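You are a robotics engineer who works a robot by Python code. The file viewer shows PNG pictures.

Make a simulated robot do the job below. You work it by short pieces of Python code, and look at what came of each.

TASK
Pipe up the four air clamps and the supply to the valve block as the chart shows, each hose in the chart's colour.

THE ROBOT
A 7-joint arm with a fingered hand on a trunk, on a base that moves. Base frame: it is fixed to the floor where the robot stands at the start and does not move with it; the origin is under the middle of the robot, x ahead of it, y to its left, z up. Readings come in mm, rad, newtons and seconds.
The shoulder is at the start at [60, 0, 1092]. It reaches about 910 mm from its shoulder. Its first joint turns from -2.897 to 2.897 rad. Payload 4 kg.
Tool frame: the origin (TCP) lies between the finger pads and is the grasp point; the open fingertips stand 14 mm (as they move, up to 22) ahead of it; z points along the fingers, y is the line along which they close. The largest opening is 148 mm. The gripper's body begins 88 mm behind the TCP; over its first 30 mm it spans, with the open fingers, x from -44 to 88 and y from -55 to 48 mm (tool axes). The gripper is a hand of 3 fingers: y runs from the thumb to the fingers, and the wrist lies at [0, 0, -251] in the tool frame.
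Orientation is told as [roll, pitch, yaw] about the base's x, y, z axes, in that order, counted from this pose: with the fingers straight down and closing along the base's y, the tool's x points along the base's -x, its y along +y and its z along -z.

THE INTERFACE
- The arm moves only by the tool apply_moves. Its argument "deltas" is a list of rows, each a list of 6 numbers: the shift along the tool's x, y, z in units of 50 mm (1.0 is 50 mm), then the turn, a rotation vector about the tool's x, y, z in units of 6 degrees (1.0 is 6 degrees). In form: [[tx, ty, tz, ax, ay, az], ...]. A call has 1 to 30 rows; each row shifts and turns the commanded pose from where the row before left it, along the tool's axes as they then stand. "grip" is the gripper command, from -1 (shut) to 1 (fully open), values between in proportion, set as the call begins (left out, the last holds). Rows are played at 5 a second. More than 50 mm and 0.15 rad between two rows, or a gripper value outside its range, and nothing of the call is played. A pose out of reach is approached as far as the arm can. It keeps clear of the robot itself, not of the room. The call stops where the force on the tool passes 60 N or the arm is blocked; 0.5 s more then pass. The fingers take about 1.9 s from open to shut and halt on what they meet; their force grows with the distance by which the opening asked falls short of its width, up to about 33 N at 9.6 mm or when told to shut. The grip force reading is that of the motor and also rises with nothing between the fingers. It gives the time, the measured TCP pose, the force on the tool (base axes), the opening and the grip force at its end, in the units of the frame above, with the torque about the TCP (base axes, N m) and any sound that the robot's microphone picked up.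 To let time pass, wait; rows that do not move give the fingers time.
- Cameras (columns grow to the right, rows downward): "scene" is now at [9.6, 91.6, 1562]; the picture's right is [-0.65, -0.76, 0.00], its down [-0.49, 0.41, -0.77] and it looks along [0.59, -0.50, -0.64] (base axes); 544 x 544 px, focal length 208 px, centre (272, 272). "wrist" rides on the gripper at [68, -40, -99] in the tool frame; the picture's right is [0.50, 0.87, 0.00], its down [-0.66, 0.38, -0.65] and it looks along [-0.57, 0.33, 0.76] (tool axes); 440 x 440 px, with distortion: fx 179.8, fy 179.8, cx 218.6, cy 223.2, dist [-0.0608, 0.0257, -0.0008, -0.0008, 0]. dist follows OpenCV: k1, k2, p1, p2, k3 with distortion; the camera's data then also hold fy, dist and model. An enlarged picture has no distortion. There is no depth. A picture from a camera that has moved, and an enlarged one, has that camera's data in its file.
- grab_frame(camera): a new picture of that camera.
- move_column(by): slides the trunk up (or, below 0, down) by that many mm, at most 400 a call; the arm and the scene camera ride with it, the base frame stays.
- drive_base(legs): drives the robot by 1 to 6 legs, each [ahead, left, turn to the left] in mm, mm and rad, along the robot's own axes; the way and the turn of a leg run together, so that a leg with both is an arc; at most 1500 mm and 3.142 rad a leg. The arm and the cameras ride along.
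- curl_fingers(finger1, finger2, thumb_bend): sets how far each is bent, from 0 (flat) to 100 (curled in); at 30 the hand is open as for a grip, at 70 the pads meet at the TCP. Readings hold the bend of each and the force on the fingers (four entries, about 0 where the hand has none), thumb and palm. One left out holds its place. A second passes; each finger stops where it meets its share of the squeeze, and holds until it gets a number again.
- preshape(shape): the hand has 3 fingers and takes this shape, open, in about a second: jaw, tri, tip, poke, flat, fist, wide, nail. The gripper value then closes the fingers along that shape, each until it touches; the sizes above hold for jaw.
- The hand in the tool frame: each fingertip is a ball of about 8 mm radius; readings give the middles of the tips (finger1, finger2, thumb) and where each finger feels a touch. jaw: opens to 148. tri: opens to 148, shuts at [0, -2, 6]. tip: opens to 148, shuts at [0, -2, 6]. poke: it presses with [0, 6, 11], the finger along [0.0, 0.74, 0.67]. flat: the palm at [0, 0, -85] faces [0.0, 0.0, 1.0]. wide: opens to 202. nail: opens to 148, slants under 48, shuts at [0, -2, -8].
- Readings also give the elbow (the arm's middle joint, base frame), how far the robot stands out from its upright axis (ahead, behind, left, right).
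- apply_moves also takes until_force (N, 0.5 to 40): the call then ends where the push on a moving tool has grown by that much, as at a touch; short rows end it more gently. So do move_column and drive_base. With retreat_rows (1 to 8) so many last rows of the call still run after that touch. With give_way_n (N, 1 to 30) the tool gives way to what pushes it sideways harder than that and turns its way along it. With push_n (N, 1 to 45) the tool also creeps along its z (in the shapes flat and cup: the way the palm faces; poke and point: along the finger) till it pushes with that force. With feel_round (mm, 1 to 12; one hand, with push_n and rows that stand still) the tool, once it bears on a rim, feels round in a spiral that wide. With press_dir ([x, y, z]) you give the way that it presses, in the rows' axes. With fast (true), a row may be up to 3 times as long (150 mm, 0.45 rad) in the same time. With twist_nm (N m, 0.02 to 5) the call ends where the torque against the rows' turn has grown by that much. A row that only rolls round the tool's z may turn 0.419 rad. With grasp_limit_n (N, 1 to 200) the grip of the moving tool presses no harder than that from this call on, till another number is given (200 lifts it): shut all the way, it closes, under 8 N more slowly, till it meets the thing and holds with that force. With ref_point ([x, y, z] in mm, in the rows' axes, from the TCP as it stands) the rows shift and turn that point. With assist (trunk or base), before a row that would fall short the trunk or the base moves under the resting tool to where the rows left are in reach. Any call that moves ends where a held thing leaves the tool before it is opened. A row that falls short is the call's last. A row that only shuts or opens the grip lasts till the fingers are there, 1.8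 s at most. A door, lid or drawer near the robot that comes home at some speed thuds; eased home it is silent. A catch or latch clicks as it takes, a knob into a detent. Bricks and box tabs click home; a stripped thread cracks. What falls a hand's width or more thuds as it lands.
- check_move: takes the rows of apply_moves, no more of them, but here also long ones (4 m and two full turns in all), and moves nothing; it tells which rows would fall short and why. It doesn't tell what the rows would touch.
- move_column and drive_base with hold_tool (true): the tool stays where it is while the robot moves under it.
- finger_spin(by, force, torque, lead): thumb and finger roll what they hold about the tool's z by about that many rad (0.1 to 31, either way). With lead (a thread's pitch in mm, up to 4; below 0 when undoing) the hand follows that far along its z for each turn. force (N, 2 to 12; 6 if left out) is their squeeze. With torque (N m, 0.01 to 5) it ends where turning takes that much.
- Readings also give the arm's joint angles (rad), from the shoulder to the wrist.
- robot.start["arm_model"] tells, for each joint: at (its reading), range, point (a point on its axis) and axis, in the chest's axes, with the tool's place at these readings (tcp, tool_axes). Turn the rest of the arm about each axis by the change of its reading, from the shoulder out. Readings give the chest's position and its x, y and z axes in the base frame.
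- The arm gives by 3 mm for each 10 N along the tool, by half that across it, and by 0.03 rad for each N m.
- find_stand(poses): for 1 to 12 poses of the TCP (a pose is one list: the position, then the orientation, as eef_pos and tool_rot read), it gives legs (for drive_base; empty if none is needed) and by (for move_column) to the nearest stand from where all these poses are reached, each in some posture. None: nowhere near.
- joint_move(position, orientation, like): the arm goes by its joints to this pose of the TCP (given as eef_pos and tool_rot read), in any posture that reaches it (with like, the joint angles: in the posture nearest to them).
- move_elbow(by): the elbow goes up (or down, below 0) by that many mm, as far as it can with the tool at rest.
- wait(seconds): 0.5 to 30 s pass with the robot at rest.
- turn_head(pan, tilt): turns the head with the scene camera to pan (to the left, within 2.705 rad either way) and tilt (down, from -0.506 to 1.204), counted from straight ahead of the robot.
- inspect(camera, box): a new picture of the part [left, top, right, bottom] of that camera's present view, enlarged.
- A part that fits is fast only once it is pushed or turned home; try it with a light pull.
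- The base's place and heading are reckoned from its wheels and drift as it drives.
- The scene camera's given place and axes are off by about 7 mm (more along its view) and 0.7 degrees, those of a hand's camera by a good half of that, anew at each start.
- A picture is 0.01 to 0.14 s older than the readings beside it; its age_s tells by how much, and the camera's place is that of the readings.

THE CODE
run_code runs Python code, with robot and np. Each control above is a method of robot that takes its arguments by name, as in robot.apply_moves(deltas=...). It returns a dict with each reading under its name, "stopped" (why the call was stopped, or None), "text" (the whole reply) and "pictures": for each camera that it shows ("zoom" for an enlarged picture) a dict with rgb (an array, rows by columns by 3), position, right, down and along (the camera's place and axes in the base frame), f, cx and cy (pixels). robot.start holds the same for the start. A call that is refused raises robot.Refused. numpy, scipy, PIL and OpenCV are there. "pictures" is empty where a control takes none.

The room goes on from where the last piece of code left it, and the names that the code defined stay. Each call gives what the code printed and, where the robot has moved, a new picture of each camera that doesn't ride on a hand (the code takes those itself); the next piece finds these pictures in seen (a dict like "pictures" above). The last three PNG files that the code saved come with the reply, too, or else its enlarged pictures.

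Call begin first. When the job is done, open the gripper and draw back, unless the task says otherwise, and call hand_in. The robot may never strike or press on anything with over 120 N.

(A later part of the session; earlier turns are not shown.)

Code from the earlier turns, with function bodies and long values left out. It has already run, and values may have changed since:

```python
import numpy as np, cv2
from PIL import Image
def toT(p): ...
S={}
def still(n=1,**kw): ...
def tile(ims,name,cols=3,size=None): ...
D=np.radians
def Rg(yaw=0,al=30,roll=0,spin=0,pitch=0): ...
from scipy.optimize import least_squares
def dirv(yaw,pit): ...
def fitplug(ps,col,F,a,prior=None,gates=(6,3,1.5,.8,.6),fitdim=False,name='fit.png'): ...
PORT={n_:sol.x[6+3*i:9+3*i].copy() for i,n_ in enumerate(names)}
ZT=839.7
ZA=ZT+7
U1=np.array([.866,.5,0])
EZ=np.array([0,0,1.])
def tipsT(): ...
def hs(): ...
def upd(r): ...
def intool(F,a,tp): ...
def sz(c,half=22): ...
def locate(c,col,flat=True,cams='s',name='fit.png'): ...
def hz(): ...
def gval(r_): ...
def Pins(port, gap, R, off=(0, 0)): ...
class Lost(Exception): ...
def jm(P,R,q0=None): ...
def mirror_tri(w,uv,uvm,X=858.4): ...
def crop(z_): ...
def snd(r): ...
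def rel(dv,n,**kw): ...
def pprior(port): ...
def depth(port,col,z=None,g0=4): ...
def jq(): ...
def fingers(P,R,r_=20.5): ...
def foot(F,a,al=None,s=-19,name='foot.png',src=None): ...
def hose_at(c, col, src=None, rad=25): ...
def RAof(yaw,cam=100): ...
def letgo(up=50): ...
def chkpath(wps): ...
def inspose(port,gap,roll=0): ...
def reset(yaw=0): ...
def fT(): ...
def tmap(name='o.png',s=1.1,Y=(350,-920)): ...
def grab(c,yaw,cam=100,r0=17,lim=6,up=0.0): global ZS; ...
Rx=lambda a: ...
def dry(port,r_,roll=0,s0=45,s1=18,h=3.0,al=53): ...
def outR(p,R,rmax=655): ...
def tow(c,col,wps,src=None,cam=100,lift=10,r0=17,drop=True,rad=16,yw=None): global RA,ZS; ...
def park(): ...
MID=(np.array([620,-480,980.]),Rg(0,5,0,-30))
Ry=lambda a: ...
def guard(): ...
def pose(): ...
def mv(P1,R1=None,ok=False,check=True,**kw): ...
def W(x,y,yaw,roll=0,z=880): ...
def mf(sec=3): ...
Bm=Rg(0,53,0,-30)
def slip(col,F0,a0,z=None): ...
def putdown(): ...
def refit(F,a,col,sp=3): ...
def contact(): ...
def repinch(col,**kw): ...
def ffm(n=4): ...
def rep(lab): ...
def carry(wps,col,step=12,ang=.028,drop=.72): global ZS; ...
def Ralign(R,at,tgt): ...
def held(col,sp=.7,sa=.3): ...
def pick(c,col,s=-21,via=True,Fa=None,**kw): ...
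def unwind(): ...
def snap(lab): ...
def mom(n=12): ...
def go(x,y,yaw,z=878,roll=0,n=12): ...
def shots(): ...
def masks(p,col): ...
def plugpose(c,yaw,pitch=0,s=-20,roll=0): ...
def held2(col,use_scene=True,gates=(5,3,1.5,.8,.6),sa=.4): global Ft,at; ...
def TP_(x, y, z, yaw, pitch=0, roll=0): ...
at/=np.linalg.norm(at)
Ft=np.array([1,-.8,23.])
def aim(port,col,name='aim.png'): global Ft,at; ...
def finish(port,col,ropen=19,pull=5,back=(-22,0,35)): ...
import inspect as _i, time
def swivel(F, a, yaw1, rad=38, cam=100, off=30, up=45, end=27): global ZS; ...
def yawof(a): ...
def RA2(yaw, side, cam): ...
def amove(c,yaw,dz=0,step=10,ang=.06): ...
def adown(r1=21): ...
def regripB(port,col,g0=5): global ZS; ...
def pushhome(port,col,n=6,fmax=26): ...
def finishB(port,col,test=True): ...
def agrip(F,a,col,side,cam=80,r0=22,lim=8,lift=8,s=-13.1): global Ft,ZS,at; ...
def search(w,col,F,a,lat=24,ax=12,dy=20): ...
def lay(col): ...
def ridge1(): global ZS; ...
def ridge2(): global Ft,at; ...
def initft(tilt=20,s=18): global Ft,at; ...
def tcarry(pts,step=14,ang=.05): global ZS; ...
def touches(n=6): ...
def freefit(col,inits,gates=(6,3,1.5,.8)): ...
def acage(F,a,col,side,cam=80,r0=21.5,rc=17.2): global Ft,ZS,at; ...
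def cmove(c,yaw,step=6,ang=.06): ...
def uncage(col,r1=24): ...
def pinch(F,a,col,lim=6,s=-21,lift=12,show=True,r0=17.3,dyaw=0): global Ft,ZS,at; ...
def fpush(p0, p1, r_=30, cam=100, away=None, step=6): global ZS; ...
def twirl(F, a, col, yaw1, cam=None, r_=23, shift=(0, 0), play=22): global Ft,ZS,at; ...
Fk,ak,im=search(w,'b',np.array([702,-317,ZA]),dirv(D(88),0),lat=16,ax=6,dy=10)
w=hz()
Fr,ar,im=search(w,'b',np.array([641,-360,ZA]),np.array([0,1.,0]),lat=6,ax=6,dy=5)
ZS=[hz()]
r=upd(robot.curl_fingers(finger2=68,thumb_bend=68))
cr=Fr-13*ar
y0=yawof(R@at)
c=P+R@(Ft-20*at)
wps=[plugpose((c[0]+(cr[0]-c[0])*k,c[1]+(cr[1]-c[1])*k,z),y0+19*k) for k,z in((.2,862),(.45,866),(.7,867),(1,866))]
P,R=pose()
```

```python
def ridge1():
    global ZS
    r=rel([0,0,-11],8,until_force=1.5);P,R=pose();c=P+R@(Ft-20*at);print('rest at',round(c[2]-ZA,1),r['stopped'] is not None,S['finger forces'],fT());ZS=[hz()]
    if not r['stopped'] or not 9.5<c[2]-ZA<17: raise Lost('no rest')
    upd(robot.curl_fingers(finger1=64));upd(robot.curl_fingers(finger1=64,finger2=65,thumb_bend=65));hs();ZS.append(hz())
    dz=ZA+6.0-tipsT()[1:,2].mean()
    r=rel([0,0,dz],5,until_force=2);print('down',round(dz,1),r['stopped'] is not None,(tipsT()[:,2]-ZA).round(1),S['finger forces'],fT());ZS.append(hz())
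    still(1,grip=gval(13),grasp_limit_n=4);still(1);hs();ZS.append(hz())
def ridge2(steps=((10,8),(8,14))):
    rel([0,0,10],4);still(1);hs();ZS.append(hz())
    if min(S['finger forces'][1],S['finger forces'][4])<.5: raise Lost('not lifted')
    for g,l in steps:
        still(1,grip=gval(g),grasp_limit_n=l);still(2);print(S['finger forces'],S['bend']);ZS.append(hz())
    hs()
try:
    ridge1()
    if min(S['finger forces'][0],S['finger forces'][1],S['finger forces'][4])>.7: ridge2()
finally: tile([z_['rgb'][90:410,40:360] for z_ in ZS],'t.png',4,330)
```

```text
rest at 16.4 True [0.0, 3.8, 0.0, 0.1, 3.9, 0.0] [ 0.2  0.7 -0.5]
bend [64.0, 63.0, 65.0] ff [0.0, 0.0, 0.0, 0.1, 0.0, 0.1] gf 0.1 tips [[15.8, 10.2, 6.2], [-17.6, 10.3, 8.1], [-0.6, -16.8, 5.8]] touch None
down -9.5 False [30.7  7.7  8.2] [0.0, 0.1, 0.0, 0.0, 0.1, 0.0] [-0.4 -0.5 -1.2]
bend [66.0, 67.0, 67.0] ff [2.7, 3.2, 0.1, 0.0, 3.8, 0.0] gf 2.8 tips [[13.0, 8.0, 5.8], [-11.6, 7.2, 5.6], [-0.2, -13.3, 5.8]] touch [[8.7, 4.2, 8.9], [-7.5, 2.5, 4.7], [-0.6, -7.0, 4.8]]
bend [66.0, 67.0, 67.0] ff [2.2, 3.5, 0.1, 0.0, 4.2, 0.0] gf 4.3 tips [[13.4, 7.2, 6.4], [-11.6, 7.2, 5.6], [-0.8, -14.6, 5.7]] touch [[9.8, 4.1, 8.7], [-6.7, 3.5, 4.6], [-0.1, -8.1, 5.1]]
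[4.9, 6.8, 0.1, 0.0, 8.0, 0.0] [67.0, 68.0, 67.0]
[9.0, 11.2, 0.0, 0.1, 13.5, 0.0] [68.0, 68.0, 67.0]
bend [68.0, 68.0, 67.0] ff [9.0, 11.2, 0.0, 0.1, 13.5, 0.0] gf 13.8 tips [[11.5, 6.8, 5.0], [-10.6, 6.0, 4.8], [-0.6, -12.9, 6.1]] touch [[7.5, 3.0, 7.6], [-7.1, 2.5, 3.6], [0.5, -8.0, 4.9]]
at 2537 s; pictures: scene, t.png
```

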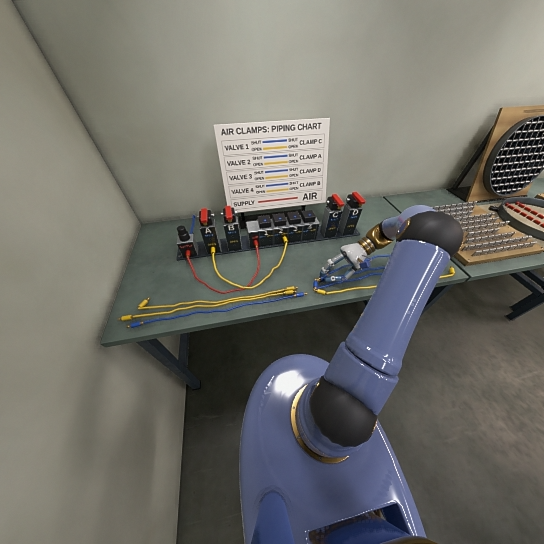

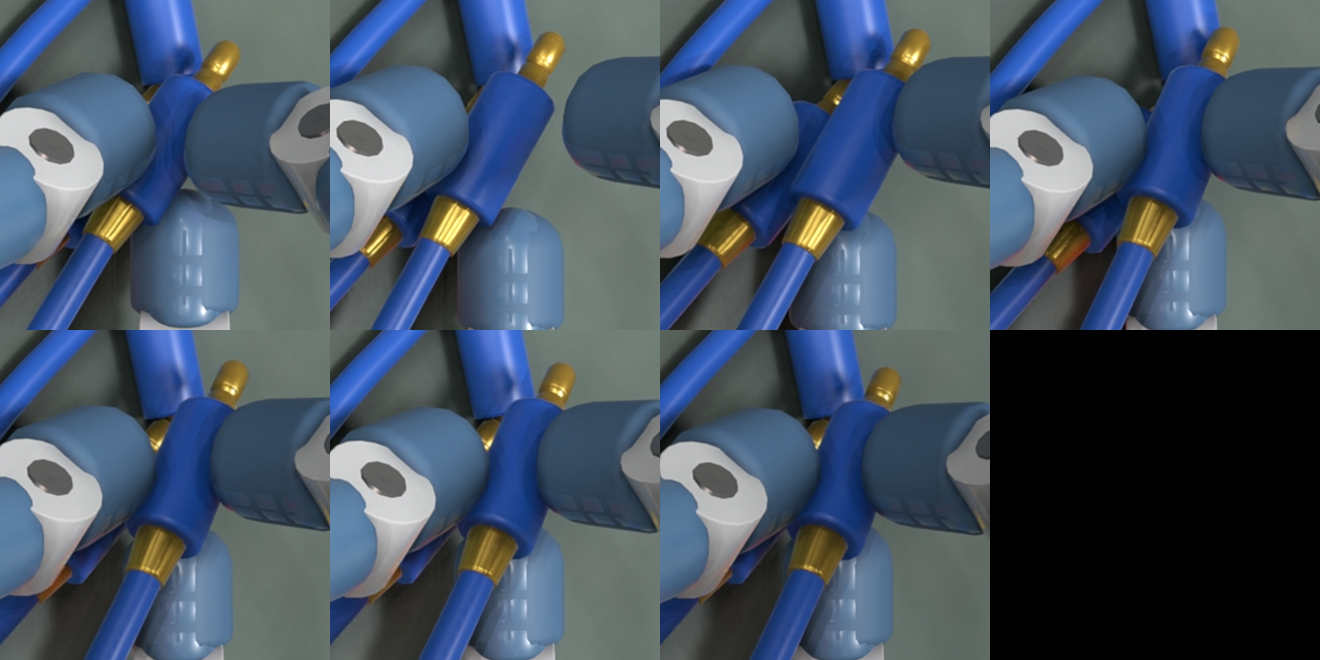

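```python
still(1,grip=gval(8),grasp_limit_n=10);still(2);hs()
rel([10,10,25],4);mv(pose()[0]+[45,45,0],step=12)
initft(20,18);ims=held2('b',use_scene=True,gates=(4,2.5,1.5,.8,.6),sa=.3);tile(ims,'fit.png',2,500)
def tcarry(pts,step=14,ang=.05):
    global ZS
    ZS=[hz()];wps=[TP_(*p) for p in pts];print(chkpath(wps))
    try:
        for p,(P1,R1) in zip(pts,wps):
            mv(P1,R1,step=step,ang=ang);el=toT(S['elbow']);T=np.array(S['fingertips'])
            print(p,np.array(S['finger forces'])[[0,1,4]],'gates',[round(float(np.linalg.norm((T[i]-T[j])[:2])),1) for i,j in((0,1),(1,2),(2,0))],'elbow',el.round(0),S['joint angles'][5]);ZS.append(hz())
            if el[2]<1080: upd(robot.move_elbow(by=200));print('elbow up',toT(S['elbow']).round(0))
            if min(S['finger forces'][1],S['finger forces'][4])<3: raise Lost('grip weak')
    finally: tile([z_['rgb'][90:410,40:360] for z_ in ZS],'t.png',min(5,len(ZS)),270)
tcarry([(695,-240,915,96,-8),(690,-160,925,88,-5),(700,-85,930,68,-3),(728,-25,930,44,0)])
hs()
```

```text
bend [67.0, 68.0, 67.0] ff [6.6, 8.9, 0.1, 0.0, 11.1, 0.0] gf 10.2 tips [[12.2, 6.2, 4.7], [-11.1, 5.0, 4.9], [-0.6, -12.9, 6.1]] touch [[8.9, 3.6, 8.0], [-7.5, 1.5, 3.5], [0.2, -8.4, 3.8]]
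contacts s [-12.2 -23.  -19.8] Ft [ 8.7  2.3 21.6] axis [ 0.982  0.103 -0.157] tilt to z 28.5 [67, 95] 0.177
every row is in reach
(695, -240, 915, 96, -8) [ 5.6  8.  11. ] gates [23.3, 20.8, 23.0] elbow [ 435. -369. 1237.] 1.408
(690, -160, 925, 88, -5) [ 5.7  7.7 10.8] gates [23.3, 20.8, 23.0] elbow [ 413. -338. 1267.] 1.194
(700, -85, 930, 68, -3) [ 6.5  7.1 10.3] gates [24.0, 21.7, 23.5] elbow [ 370. -298. 1300.] 0.834
(728, -25, 930, 44, 0) [ 7.6  7.5 10.2] gates [24.0, 20.7, 23.4] elbow [ 354. -246. 1312.] 0.572
bend [67.0, 68.0, 67.0] ff [7.6, 7.5, 0.1, 0.1, 10.2, 0.1] gf 10.7 tips [[12.8, 6.6, 5.2], [-11.1, 5.0, 4.9], [-0.4, -12.7, 5.2]] touch [[8.4, 3.4, 7.0], [-6.6, 2.5, 3.6], [0.4, -6.1, 5.2]]
at 2550 s; pictures: scene, fit.png, t.png
```

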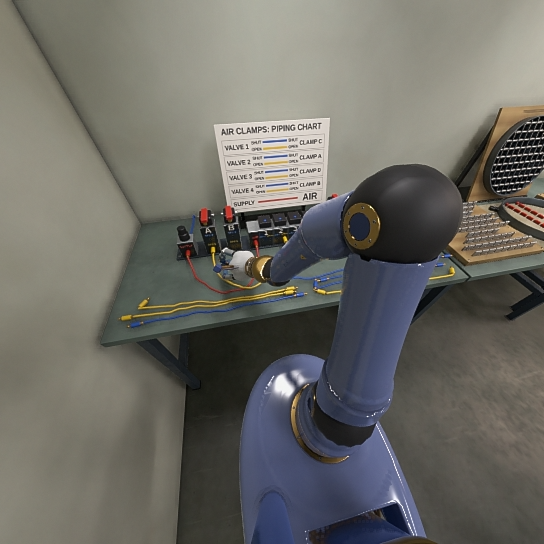

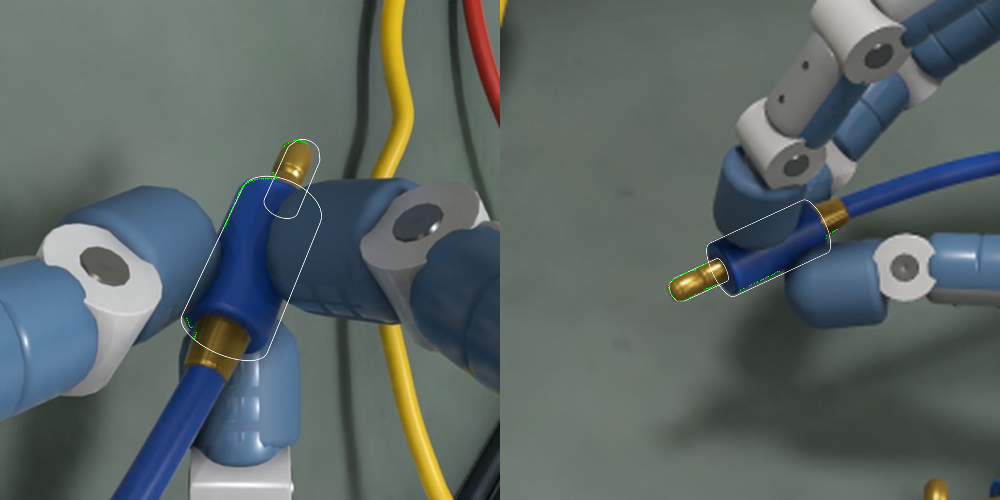

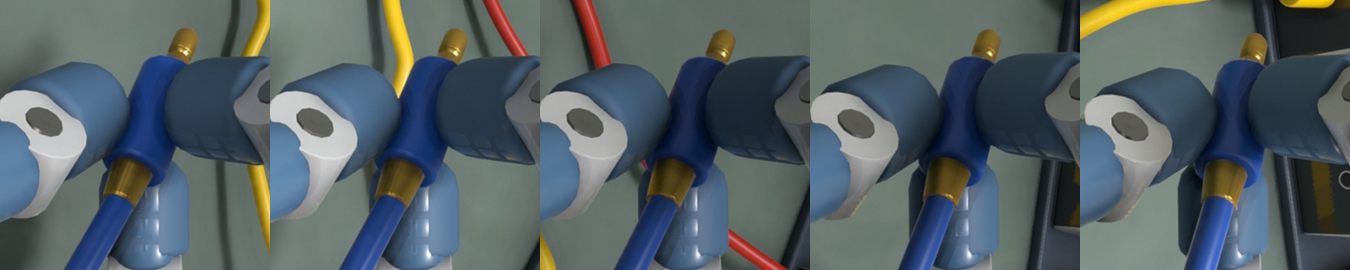

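```python
def gates(): 
    T=np.array(S['fingertips']);return [round(float(np.linalg.norm((T[i]-T[j])[:2])),1) for i,j in((0,1),(1,2),(2,0))]
def heldm(col,use_scene=True,tilts=(8,16,24),ss=(15,20),sides=(0,)):
    # in-hand fit from several starts
    global Ft,at
    z=hz();P,R=z['tp'];T_=np.array([x for x in S['touch'] if x]);ps=[z]+([sz(P+R@np.array([0,0,12.]),14)] if use_scene else []);best=None;Tw=P+T_@R.T
    for tl in tilts:
      for sd_ in sides:
        for s_ in ss:
            a0=np.sin(D(tl))*U1+np.cos(D(tl))*EZ+np.sin(D(sd_))*np.cross(U1,EZ);a0/=np.linalg.norm(a0)
            f=lambda c:np.r_[np.linalg.norm((T_-c)-np.outer((T_-c)@a0,a0),axis=1)-6.7,(T_[1:].mean(0)-c)@a0]
            F0=P+R@(least_squares(f,T_.mean(0)).x+s_*a0);aw=R@a0
            def pr(F_,a_):
                d=Tw-F_;return np.r_[(F_-F0)/6,(a_-aw)/.3,(np.linalg.norm(d-np.outer(d@a_,a_),axis=1)-6.7)/.8]
            Fn,an,inf=fitplug(ps,col,F0,aw,prior=pr,gates=(2.5,1.5,.8,.6),name=None);sc=sum(inf['n'])
            if best is None or sc>best[0]: best=(sc,Fn,an,inf)
    sc,Fn,an,inf=best;Ft,at=intool(Fn,an,(P,R));print('contacts s',((T_-Ft)@at).round(1),'Ft',Ft.round(1),'axis',(Bm@at).round(3),'tilt',round(np.degrees(np.arccos(at[2])),1),inf['n'],inf['rms']);return inf['ims']
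t0=time.time();im1=heldm('b',tilts=(14,22),ss=(18,));print(time.time()-t0)
tcarry([(765,5,928,20,0),(800,12,926,0,0),(828,12.4,924,0,0)])
im2=held2('b',use_scene=False,gates=(2.5,1.5,.8,.6),sa=.15);P,R=pose();print((R@at).round(3),(P+R@(Ft+14*at)-PORT['AS']).round(1));tile(im1+im2,'fit.png',3,460)
```

```text
contacts s [-15.5 -22.8 -19.8] Ft [ 5.7  1.9 23.9] axis [ 0.922  0.096 -0.376] tilt 15.8 [80, 51] 0.15
5.510656833648682
every row is in reach
(765, 5, 928, 20, 0) [8.  8.2 7.9] gates [22.2, 20.3, 22.1] elbow [ 230.  104. 1012.] 0.916
elbow up [ 227.  105. 1007.]
(800, 12, 926, 0, 0) [8.1 8.1 7.8] gates [22.2, 20.3, 22.1] elbow [ 219.  104. 1027.] 0.271
elbow up [ 222.  103. 1052.]
(828, 12.4, 924, 0, 0) [8.4 8.  7.7] gates [22.2, 20.3, 22.1] elbow [ 247.  108. 1048.] 0.241
elbow up [ 253.  104. 1058.]
contacts s [-17.6 -21.7 -20.2] Ft [ 6.3  1.4 24.3] axis [ 0.906  0.119 -0.407] tilt to z 14.5 [67] 0.176
[ 0.999  0.025 -0.04 ] [-16.5   3.3   0.1]
at 2562 s; pictures: scene, t.png, fit.png
```

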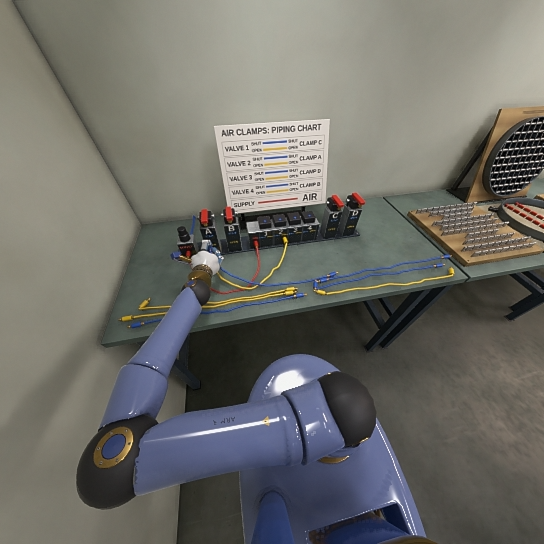

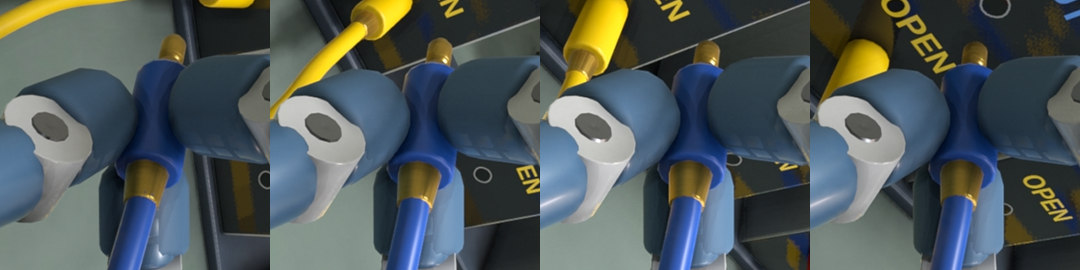

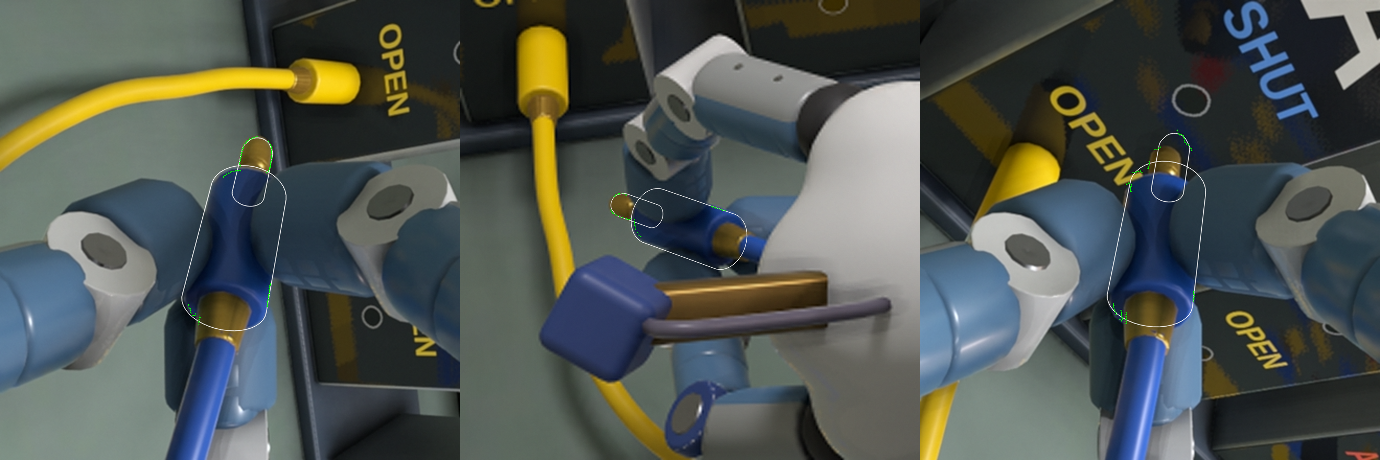

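```python
im2=heldm('b',use_scene=False,tilts=(3,9),ss=(16,19));P,R=pose();print((R@at).round(3),(P+R@(Ft+14*at)-PORT['AS']).round(1),gates(),S['finger forces']);Image.fromarray(im2[0][100:800,100:800]).save('fit.png')
```

```text
contacts s [-17.7 -20.2 -19.3] Ft [ 3.9  1.1 24. ] axis [ 0.861  0.071 -0.504] tilt 7.8 [81] 0.142
[ 0.989 -0.021 -0.146] [-17.6   1.8  -3.5] [22.2, 20.3, 22.1] [8.4, 8.0, 0.0, 0.1, 7.9, 0.1]
at 2566 s; pictures: fit.png
```

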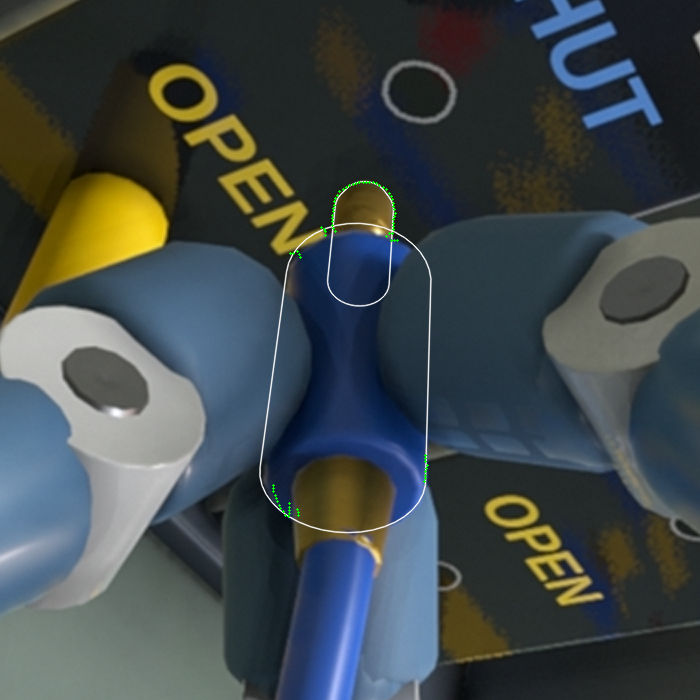

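```python
RI=Ralign(pose()[1],at,dirv(0,D(-3)))
mv(Pins('AS',12,RI),RI,step=4,ang=.03,until_force=4);print(toT(S['elbow']).round(0))
e=Pins('AS',4.5,RI)-pose()[0];rel(e,4,until_force=3);still(1)
tip,f=aim('AS','b');print(S['finger forces'],fT(),gates())
```

```text
[248. 110. 998.]
contacts s [-18.1 -20.1 -19.7] Ft [ 3.6  1.  24.2] axis [ 0.855  0.077 -0.514] tilt to z 7.5 [77] 0.142
tip-port [-4.5  0.1  0.4] axis [ 0.998  0.002 -0.065] ring (array([0. , 0.5, 0.2]), 0.76)
[9.0, 8.3, 0.1, 0.1, 8.0, 0.0] [ 0.1 -0.2  0.3] [22.3, 20.6, 22.1]
at 2574 s; pictures: scene, aim.png
```

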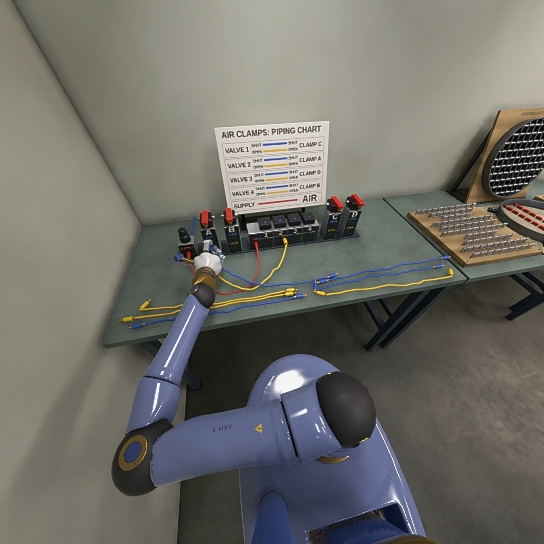

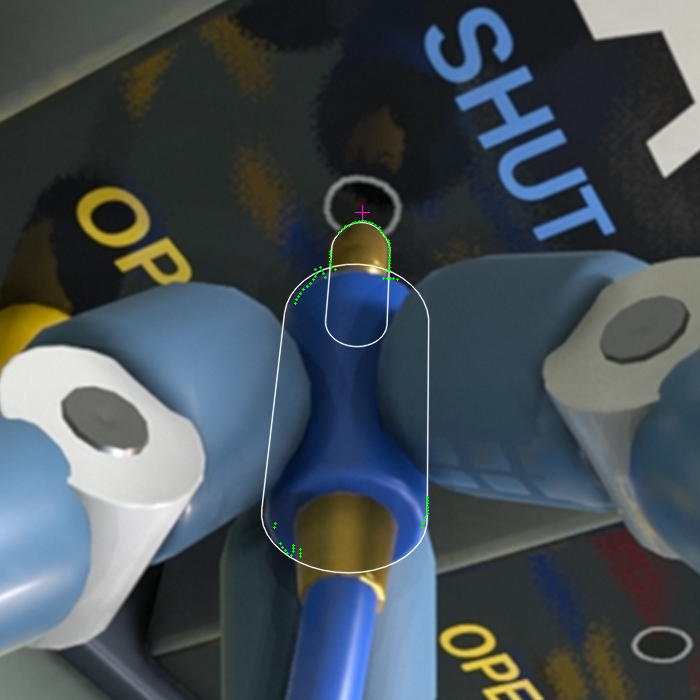

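```python
def feed(port,col,steps,uf=8,fmax=24):
    global ZS
    ZS=[];P0=pose()[0].copy();ok=False
    for d in steps:
        r=rel(d,3,until_force=uf);s_=snd(r);s_+=snd(still(1));ZS.append(hz());print((pose()[0]-P0).round(1),fT(),np.array(S['finger forces'])[[0,1,4]],gates(),r['stopped'] is not None,s_)
        if s_: ok=True;break
        if fT()[0]<-fmax or min(S['finger forces'][1],S['finger forces'][4])<2: break
        if pose()[0][0]-P0[0]<9 and fT()[0]<-6: print('blocked early');break
    tile([z_['rgb'][60:380,60:380] for z_ in ZS],'t.png',5,270);return ok
ok=feed('AS','b',[[3.5,0,-.3],[3,0,0],[3,0,-.4],[3,0,-.3]]+[[3,0,0]]*6)
```

```text
[ 4.3 -0.6 -1.2] [0.2 0.2 0.7] [9.1 8.2 8. ] [22.3, 20.6, 22.1] False []
[ 5.7 -1.2 -1.4] [-0.4  1.  -0.9] [9.1 8.2 8. ] [22.3, 20.6, 22.1] False []
[ 9.3 -0.4 -1.1] [-1.6  0.1  0.3] [9.5 8.2 8.4] [22.3, 20.6, 22.1] False []
[10.6 -0.2 -0.3] [-4.2  0.1 -0.4] [9.8 8.4 8.7] [22.3, 20.6, 22.1] False []
[14.1 -1.3 -2.2] [-7.3  1.9  0.2] [10.4  8.5  9.8] [23.6, 19.9, 22.1] False []
[15.4 -0.  -0.4] [-9.4  0.5 -0.6] [10.3  9.2 10.1] [23.6, 19.9, 22.1] False []
[17.2 -0.7 -2.8] [-13.5   1.   -2.2] [10.7  9.9 11.2] [23.0, 19.9, 22.1] False []
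[20.5 -0.5 -2.3] [-11.    0.3  -0.6] [11.2 10.2 10.7] [23.0, 19.9, 22.1] False ['heard: snap']
at 2589 s; pictures: scene, t.png
```

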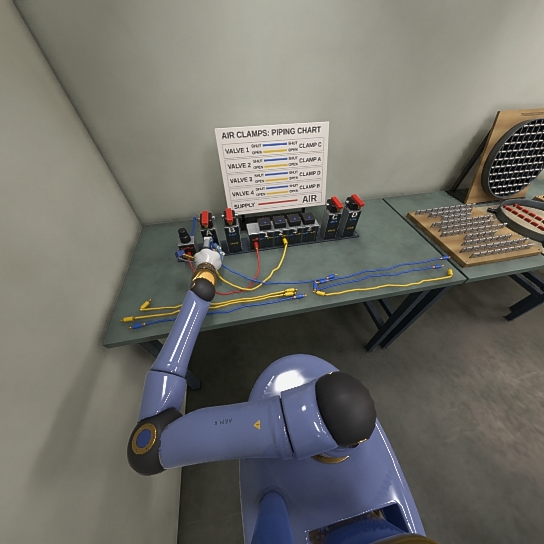

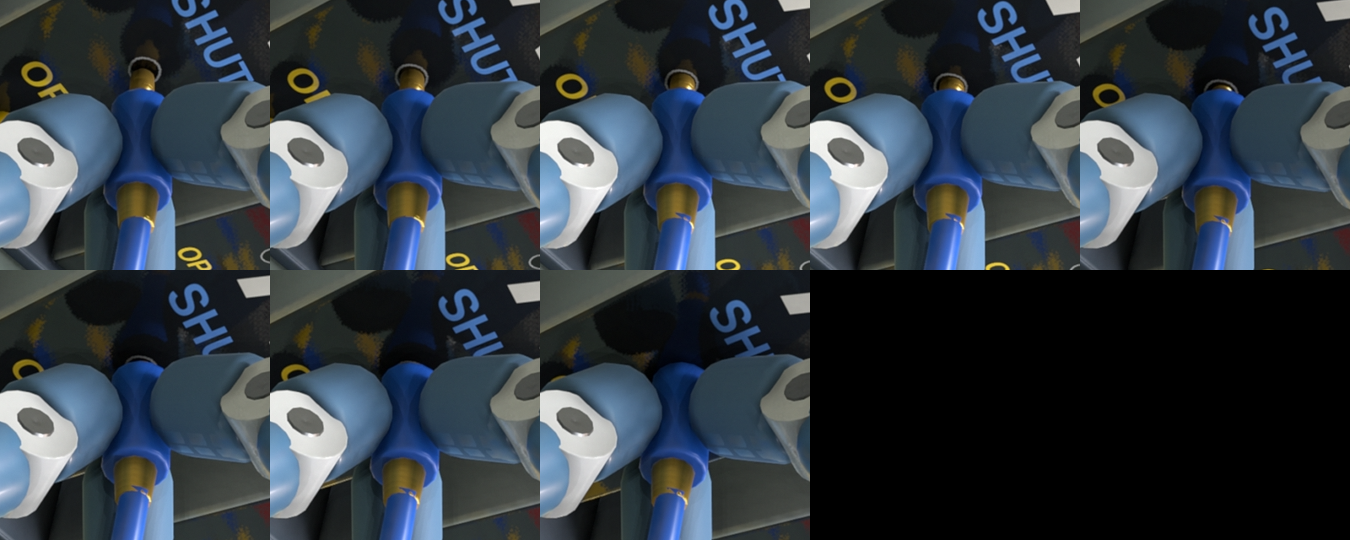

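```python
print(toT(S['elbow']).round(0))
g=finish('AS','b',ropen=20)
mv([770,12,985],Rg(0,55,0,-30),step=10,ang=.06);print(toT(S['elbow']).round(0),fT());unwind();park();zs=tmap(Y=(350,-700),s=1.3)
```

```text
[272. 104. 953.]
pull (mm,N) [(-0.3, 0.2), (-0.7, 3.5), (-3.0, 7.1)]
gap -2.5 off [-0.9  0.4] axis [ 0.999  0.034 -0.022] [129] 0.133
back None [-0.9  0.1 -0.8]
[ 255.   30. 1217.] [ 0.3  0.2 -0.5]
jm [0.54 0.02 0.06 1.79 0.09 1.17 0.54] [0.232, 0.028, -0.255, 1.785, 0.094, 1.175, 0.534] None
at 2608 s; pictures: scene, aim.png, o.png
```

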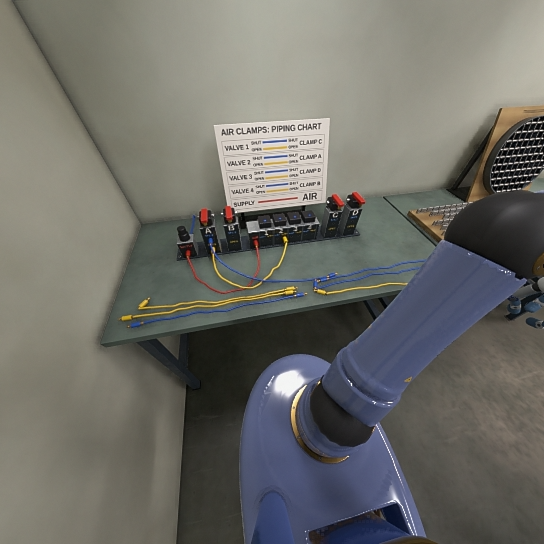

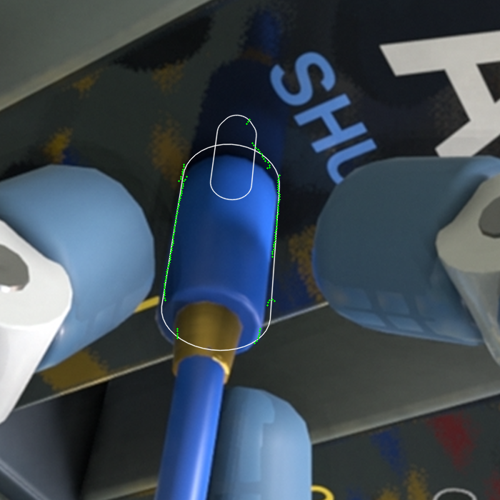

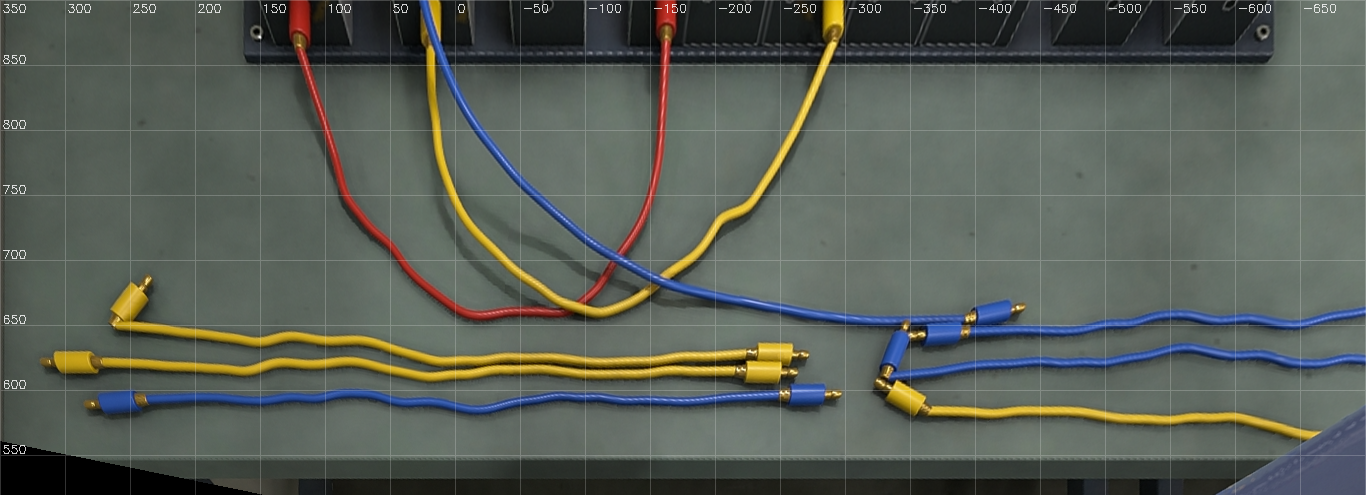

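```python
mv(*MID);fpush((638,-298),(725,-285))
park();zs=tmap(Y=(100,-700),s=1.6)
```

```text
down [ 2.  -0.8  0.2] [None, [-25.0, 14.0, 14.7], None] [-0.2 -0.7  0.2]
STOP stopped in row 2: the force on the tool changed by as much as was asked; the commanded pose now lies on the row's line, as far along as the tool got
at 2629 s; pictures: scene, t.png, o.png
```

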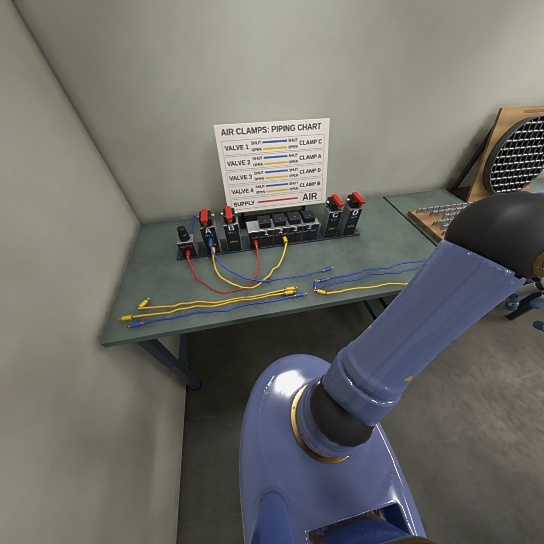

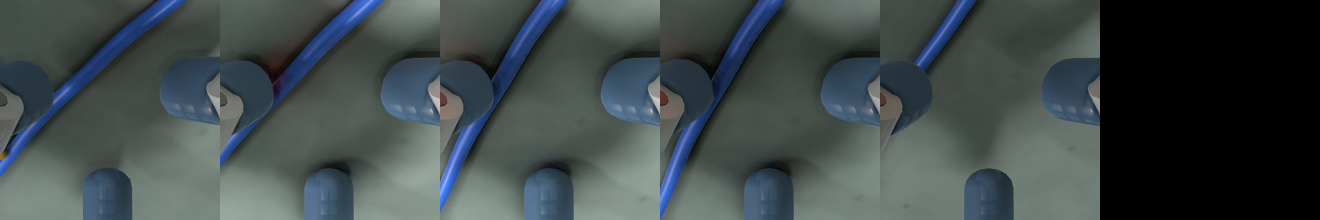

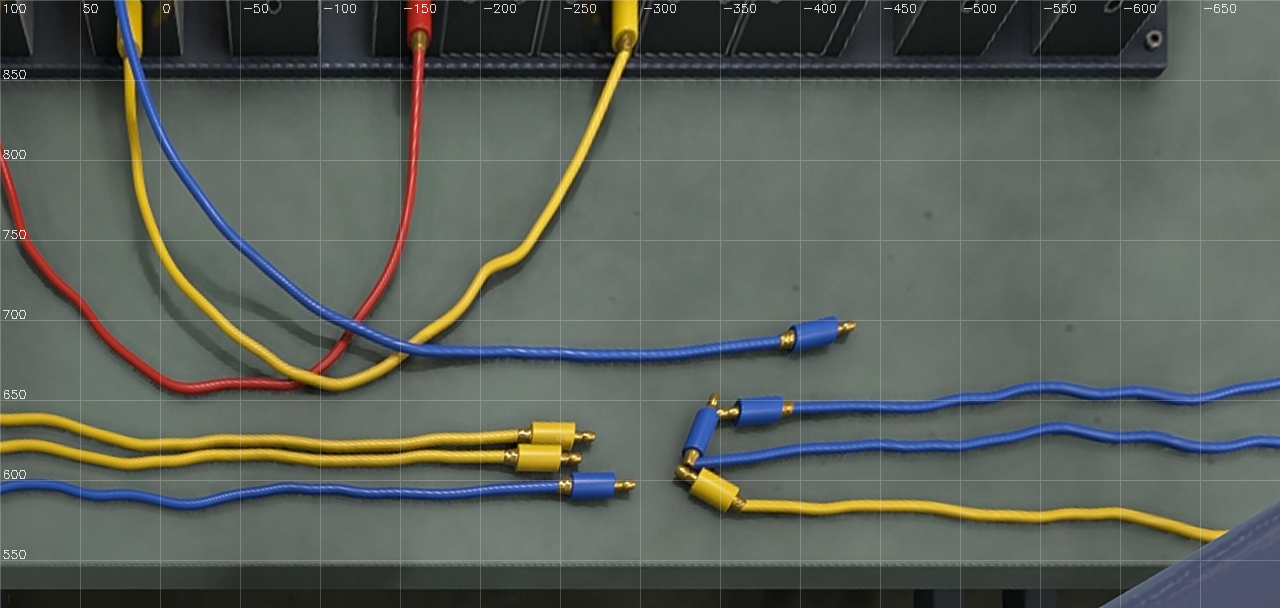

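```python
F,a=locate((692,-420),'b',name=None);F=F+[1.2,0,0]
mv(*MID);agrip(F,a,'b',+1,cam=60,r0=21.5)
amove((712,-402),-65);amove((735,-392),-52);ZS.append(hz());tile([z_['rgb'] for z_ in ZS],'t.png',5,270)
F,a=lay('b')
```

```text
plug [ 690.7 -418.2  846.7] yaw -76.8 pitch 0.0 [116] 0.153
refit [-0.7 -1.1 -0.1] [ 0.217 -0.976  0.   ] [198] 0.216
down [ 0.9 -0.5  0.1] [None, [-17.3, 10.5, 15.9], None] [ 0.6 -0.8  1.4]
bend [65.0, 66.0, 66.0] ff [3.7, 2.4, 0.0, 0.0, 1.5, 0.0] gf 3.3 tips [[15.4, 7.9, 6.3], [-14.1, 8.4, 5.3], [0.3, -14.9, 4.5]] touch [[10.0, 5.0, 7.8], [-8.2, 7.5, 6.6], [4.7, -10.6, 5.7]]
[-0.1 -0.6 -0.6]
bend [66.0, 67.0, 66.0] ff [7.5, 6.6, 0.0, 0.1, 3.0, 0.0] gf 8.1 tips [[14.3, 7.3, 5.3], [-13.1, 7.0, 4.9], [0.1, -11.7, 4.2]] touch [[9.9, 4.1, 6.8], [-8.8, 5.7, 6.7], [3.9, -8.6, 6.0]]
(712, -402) -65 -12 [0.4, 0.3, -0.4] [7.5, 7.1, 0.1, 0.0, 2.7, 0.1]
(735, -392) -52 3 [0.3, 0.1, -0.2] [7.6, 7.1, 0.1, 0.0, 2.6, 0.0]
search [ 739.8 -401.   846.5] -65.4 [233] 0.198
at 2660 s; pictures: scene, t.png, fit.png
```

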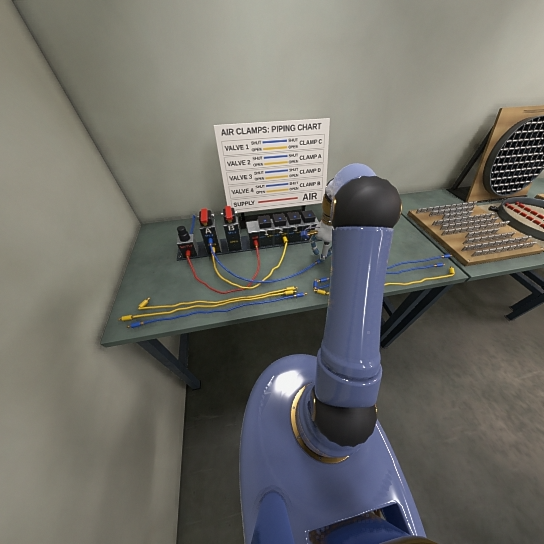

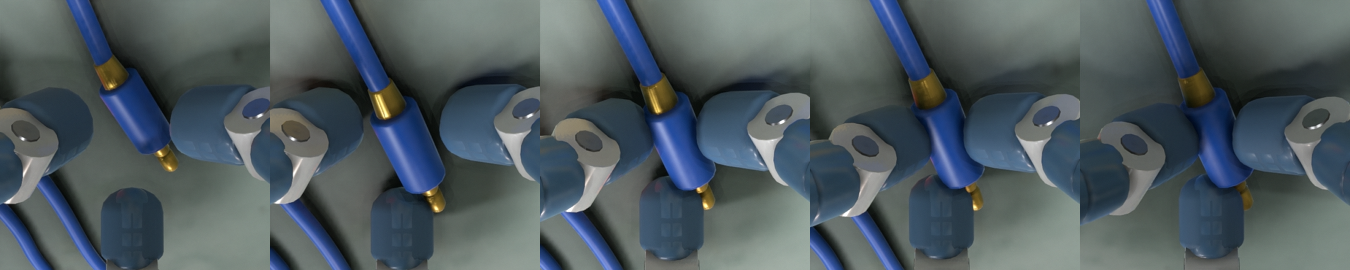

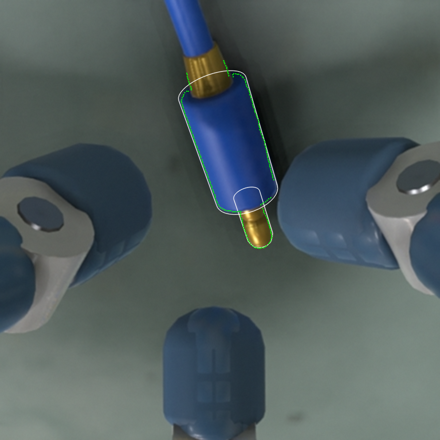

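```python
src=_i.getsource(pinch).replace("dyaw=0):","dyaw=0,repress=False):").replace("    r=rel([0,0,-3.5],4,until_force=2.5);still(1);print('repress',(pose()[0]-P_).round(1),S['finger forces'],((tipsT()-F)@Mof(a)).round(1).tolist(),fT());ZS.append(hz());Pg,Rgr=ZS[-1]['tp']","    if repress: r=rel([0,0,-3.5],4,until_force=2.5);still(1)\n    ZS.append(hz());Pg,Rgr=ZS[-1]['tp']")
exec(src,globals());PINCH_SRC=src
rel([-10,0,45],3)
F,a=pick(None,'b',via=False,Fa=(F,a),lim=5);Image.open('t.png').save('t0.png');print(toT(S['elbow']).round(0))
wps=[W(742,-390,-61,0,870),W(750,-365,-52,0,882),W(760,-335,-41,0,888),W(775,-300,-28,0,891),W(795,-270,-14,0,891),W(818,-249,-2,0,888)]
print(chkpath(wps))
carry(wps,'b');print(toT(S['elbow']).round(0))
```

```text
refit [ 0.6 -0.6 -0. ] [ 0.4   -0.916  0.001] [156] 0.164
down [-0.9  1.2 -0.5] eased 0 [-0.9  1.2 -0.5] [0.0, 0.1, 0.0, 0.1, 0.7, 0.0]
closed [0.1, 1.8, 0.1, 0.0, 1.7, 0.1] [[-11.3, -0.1, 20.0], [-22.5, -13.1, 2.6], [-21.8, 12.5, 2.5]] [-0.   0.5 -0.4]
held [0.1, 3.7, 0.0, 0.1, 3.6, 0.1] [71.0, 67.0, 66.0] [None, [-9.6, 1.5, 5.5], [-3.7, -9.5, 6.8]]
[ 2.   1.9 25.1] [0.523 0.303 0.797] [-0.965, 0.892, -1.166, 2.066, -0.264, 0.286, 2.601]
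[ 431.  -26. 1193.]
every row is in reach
[ 734. -372.  882.] 4.5 0.0 [71.0, 67.0, 66.0] [-1.014, 0.867, -1.197, 2.11, -0.3, 0.225, 2.56]
[ 738. -348.  894.] 4.4 0.0 [71.0, 67.0, 66.0] [-1.087, 0.803, -1.241, 2.176, -0.356, 0.119, 2.489]
[ 746. -322.  898.] 4.0 0.0 [71.0, 67.0, 66.0] [-1.145, 0.754, -1.278, 2.248, -0.415, -0.04, 2.407]
[ 757. -290.  904.] 3.8 0.1 [71.0, 67.0, 66.0] [-1.164, 0.698, -1.288, 2.293, -0.489, -0.213, 2.299]
[ 776. -264.  902.] 3.9 0.1 [71.0, 67.0, 66.0] [-1.089, 0.658, -1.251, 2.297, -0.641, -0.417, 2.236]
[ 797. -247.  901.] 3.9 0.0 [71.0, 67.0, 66.0] [-0.937, 0.641, -1.164, 2.244, -0.799, -0.597, 2.19]
[ 401.  -78. 1255.]
at 2688 s; pictures: scene, t0.png, t.png
```

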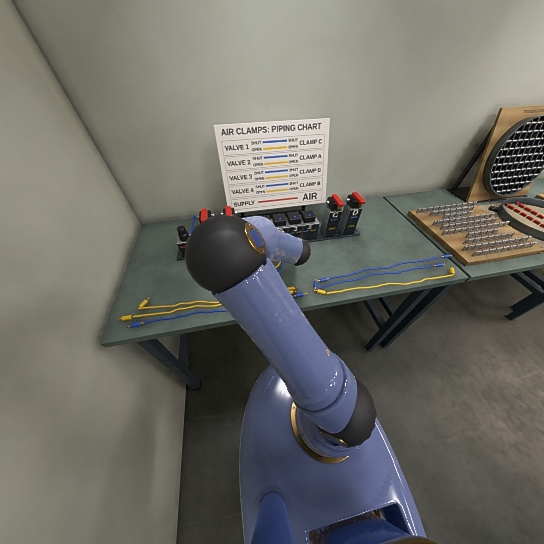

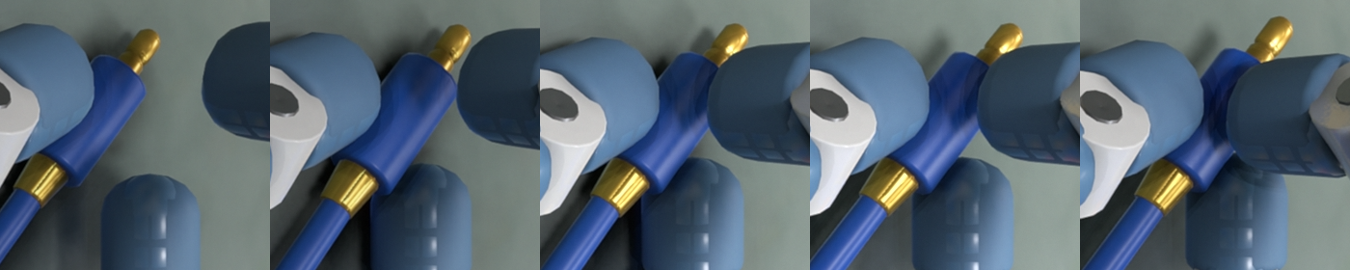

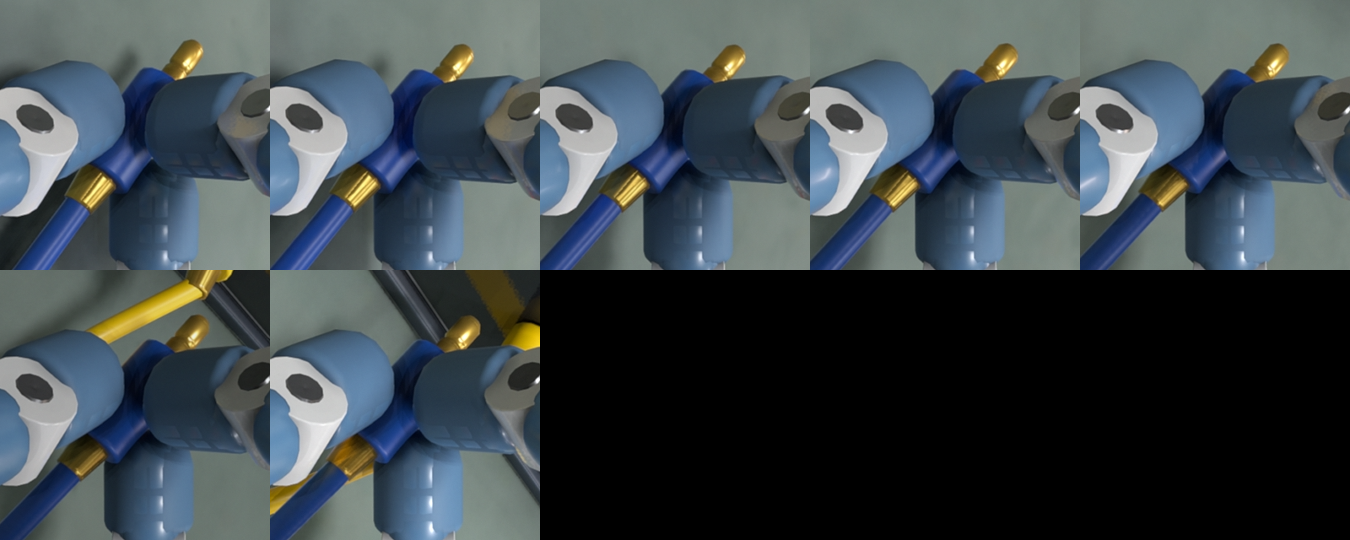

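```python
ims=held2('b',use_scene=False,gates=(3,1.5,.8,.6),sa=.15);Image.fromarray(ims[0][60:760,100:800]).resize((500,500)).save('fit.png')
P,R=pose();print((R@at).round(3),(P+R@(Ft+14*at)-PORT['2S']).round(1),S['finger forces'])
```

```text
contacts s [-21.1 -21.2] Ft [ 4.3  3.1 22.4] axis [ 0.983 -0.009  0.185] tilt to z 47.7 [70] 0.101
[ 0.981 -0.043  0.188] [-26.4  -1.2  11.8] [0.0, 3.9, 0.0, 0.0, 3.9, 0.1]
at 2688 s; pictures: fit.png
```

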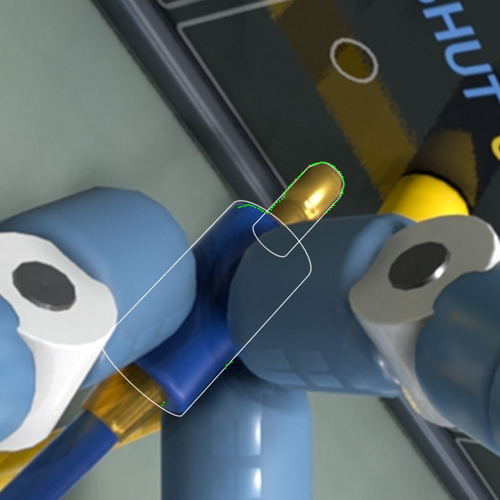

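```python
RI=Ralign(pose()[1],at,dirv(D(-1),D(4)))
mv(Pins('2S',18,RI,(0,3)),RI,step=4,ang=.025,until_force=3);print(S['finger forces'],fT())
mv(Pins('2S',11,RI),RI,step=4,ang=.02,until_force=3);held2('b',use_scene=False,gates=(2,1.5,.8,.6),sa=.1)
e=Pins('2S',4.5,RI)-pose()[0];rel(e,4,until_force=2.5);still(1)
tip,f=aim('2S','b');print(S['finger forces'],fT())
```

```text
[0.0, 3.8, 0.0, 0.1, 3.9, 0.0] [ 0.   0.  -0.4]
contacts s [-20.1 -19.3] Ft [ 4.9  2.9 20.9] axis [ 0.974 -0.013  0.225] tilt to z 50.0 [77] 0.11
contacts s [-19.8 -20.2] Ft [ 5.9  3.3 20.6] axis [0.971 0.022 0.239] tilt to z 50.8 [85] 0.128
tip-port [-4.1  0.9  0.3] axis [0.993 0.014 0.121] ring (array([ 0. , -0.5, -0.9]), 0.85)
[0.0, 2.3, 0.0, 0.0, 2.4, 0.0] [-0.4 -0.5  0. ]
at 2692 s; pictures: scene, aim.png
```

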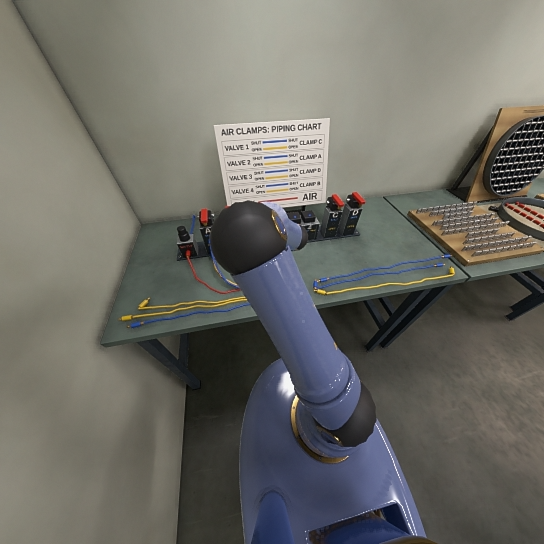

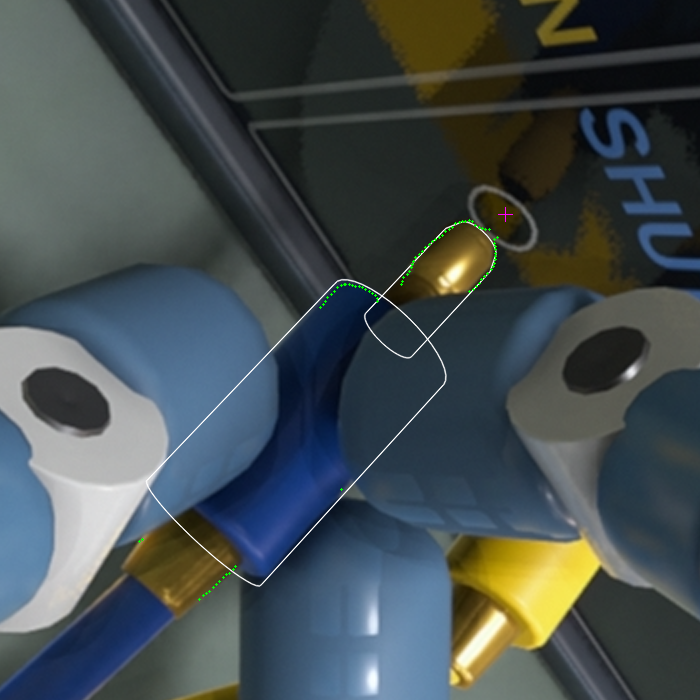

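```python
def feedB(port,col,steps=([3.5,-.3,-.4],[3,0,0],[3,0,0],[2.5,0,0],[2,0,0],[2,0,0]),fmax=4):
    global ZS
    ZS=[];P0=pose()[0].copy()
    for d in steps:
        r=rel(d,3,until_force=2.5);still(2);ZS.append(hz());mfx=fT()[0];print((pose()[0]-P0).round(1),fT(),S['finger forces'],r['stopped'] is not None,snd(r))
        if S['finger forces'][1]<1.2 or mfx<-fmax: break
    tile([z_['rgb'][60:380,60:380] for z_ in ZS],'t.png',3,330)
feedB('2S','b',steps=([3.5,-.3,-.4],[3,0,0],[3,0,0],[2.5,0,0]),fmax=3.2);print(S.get('touch'))
```

```text
[5.3 0.8 0.3] [-0.7 -0.7  0.1] [0.0, 2.6, 0.0, 0.0, 2.5, 0.0] False []
[6.1 0.6 0.1] [-1.7 -0.2  0.5] [1.0, 4.4, 0.1, 0.0, 4.4, 0.1] False []
[ 6.4 -0.9  1.7] [-2.2  0.3  0.7] [0.0, 3.5, 0.0, 0.1, 3.5, 0.1] True []
[ 8.6 -1.1  1.4] [-2.4  0.4  1.6] [0.0, 1.4, 0.0, 0.1, 1.6, 0.0] False []
[None, [-10.2, 1.1, 12.3], [-3.5, -8.6, 10.1]]
at 2699 s; pictures: scene, t.png
```

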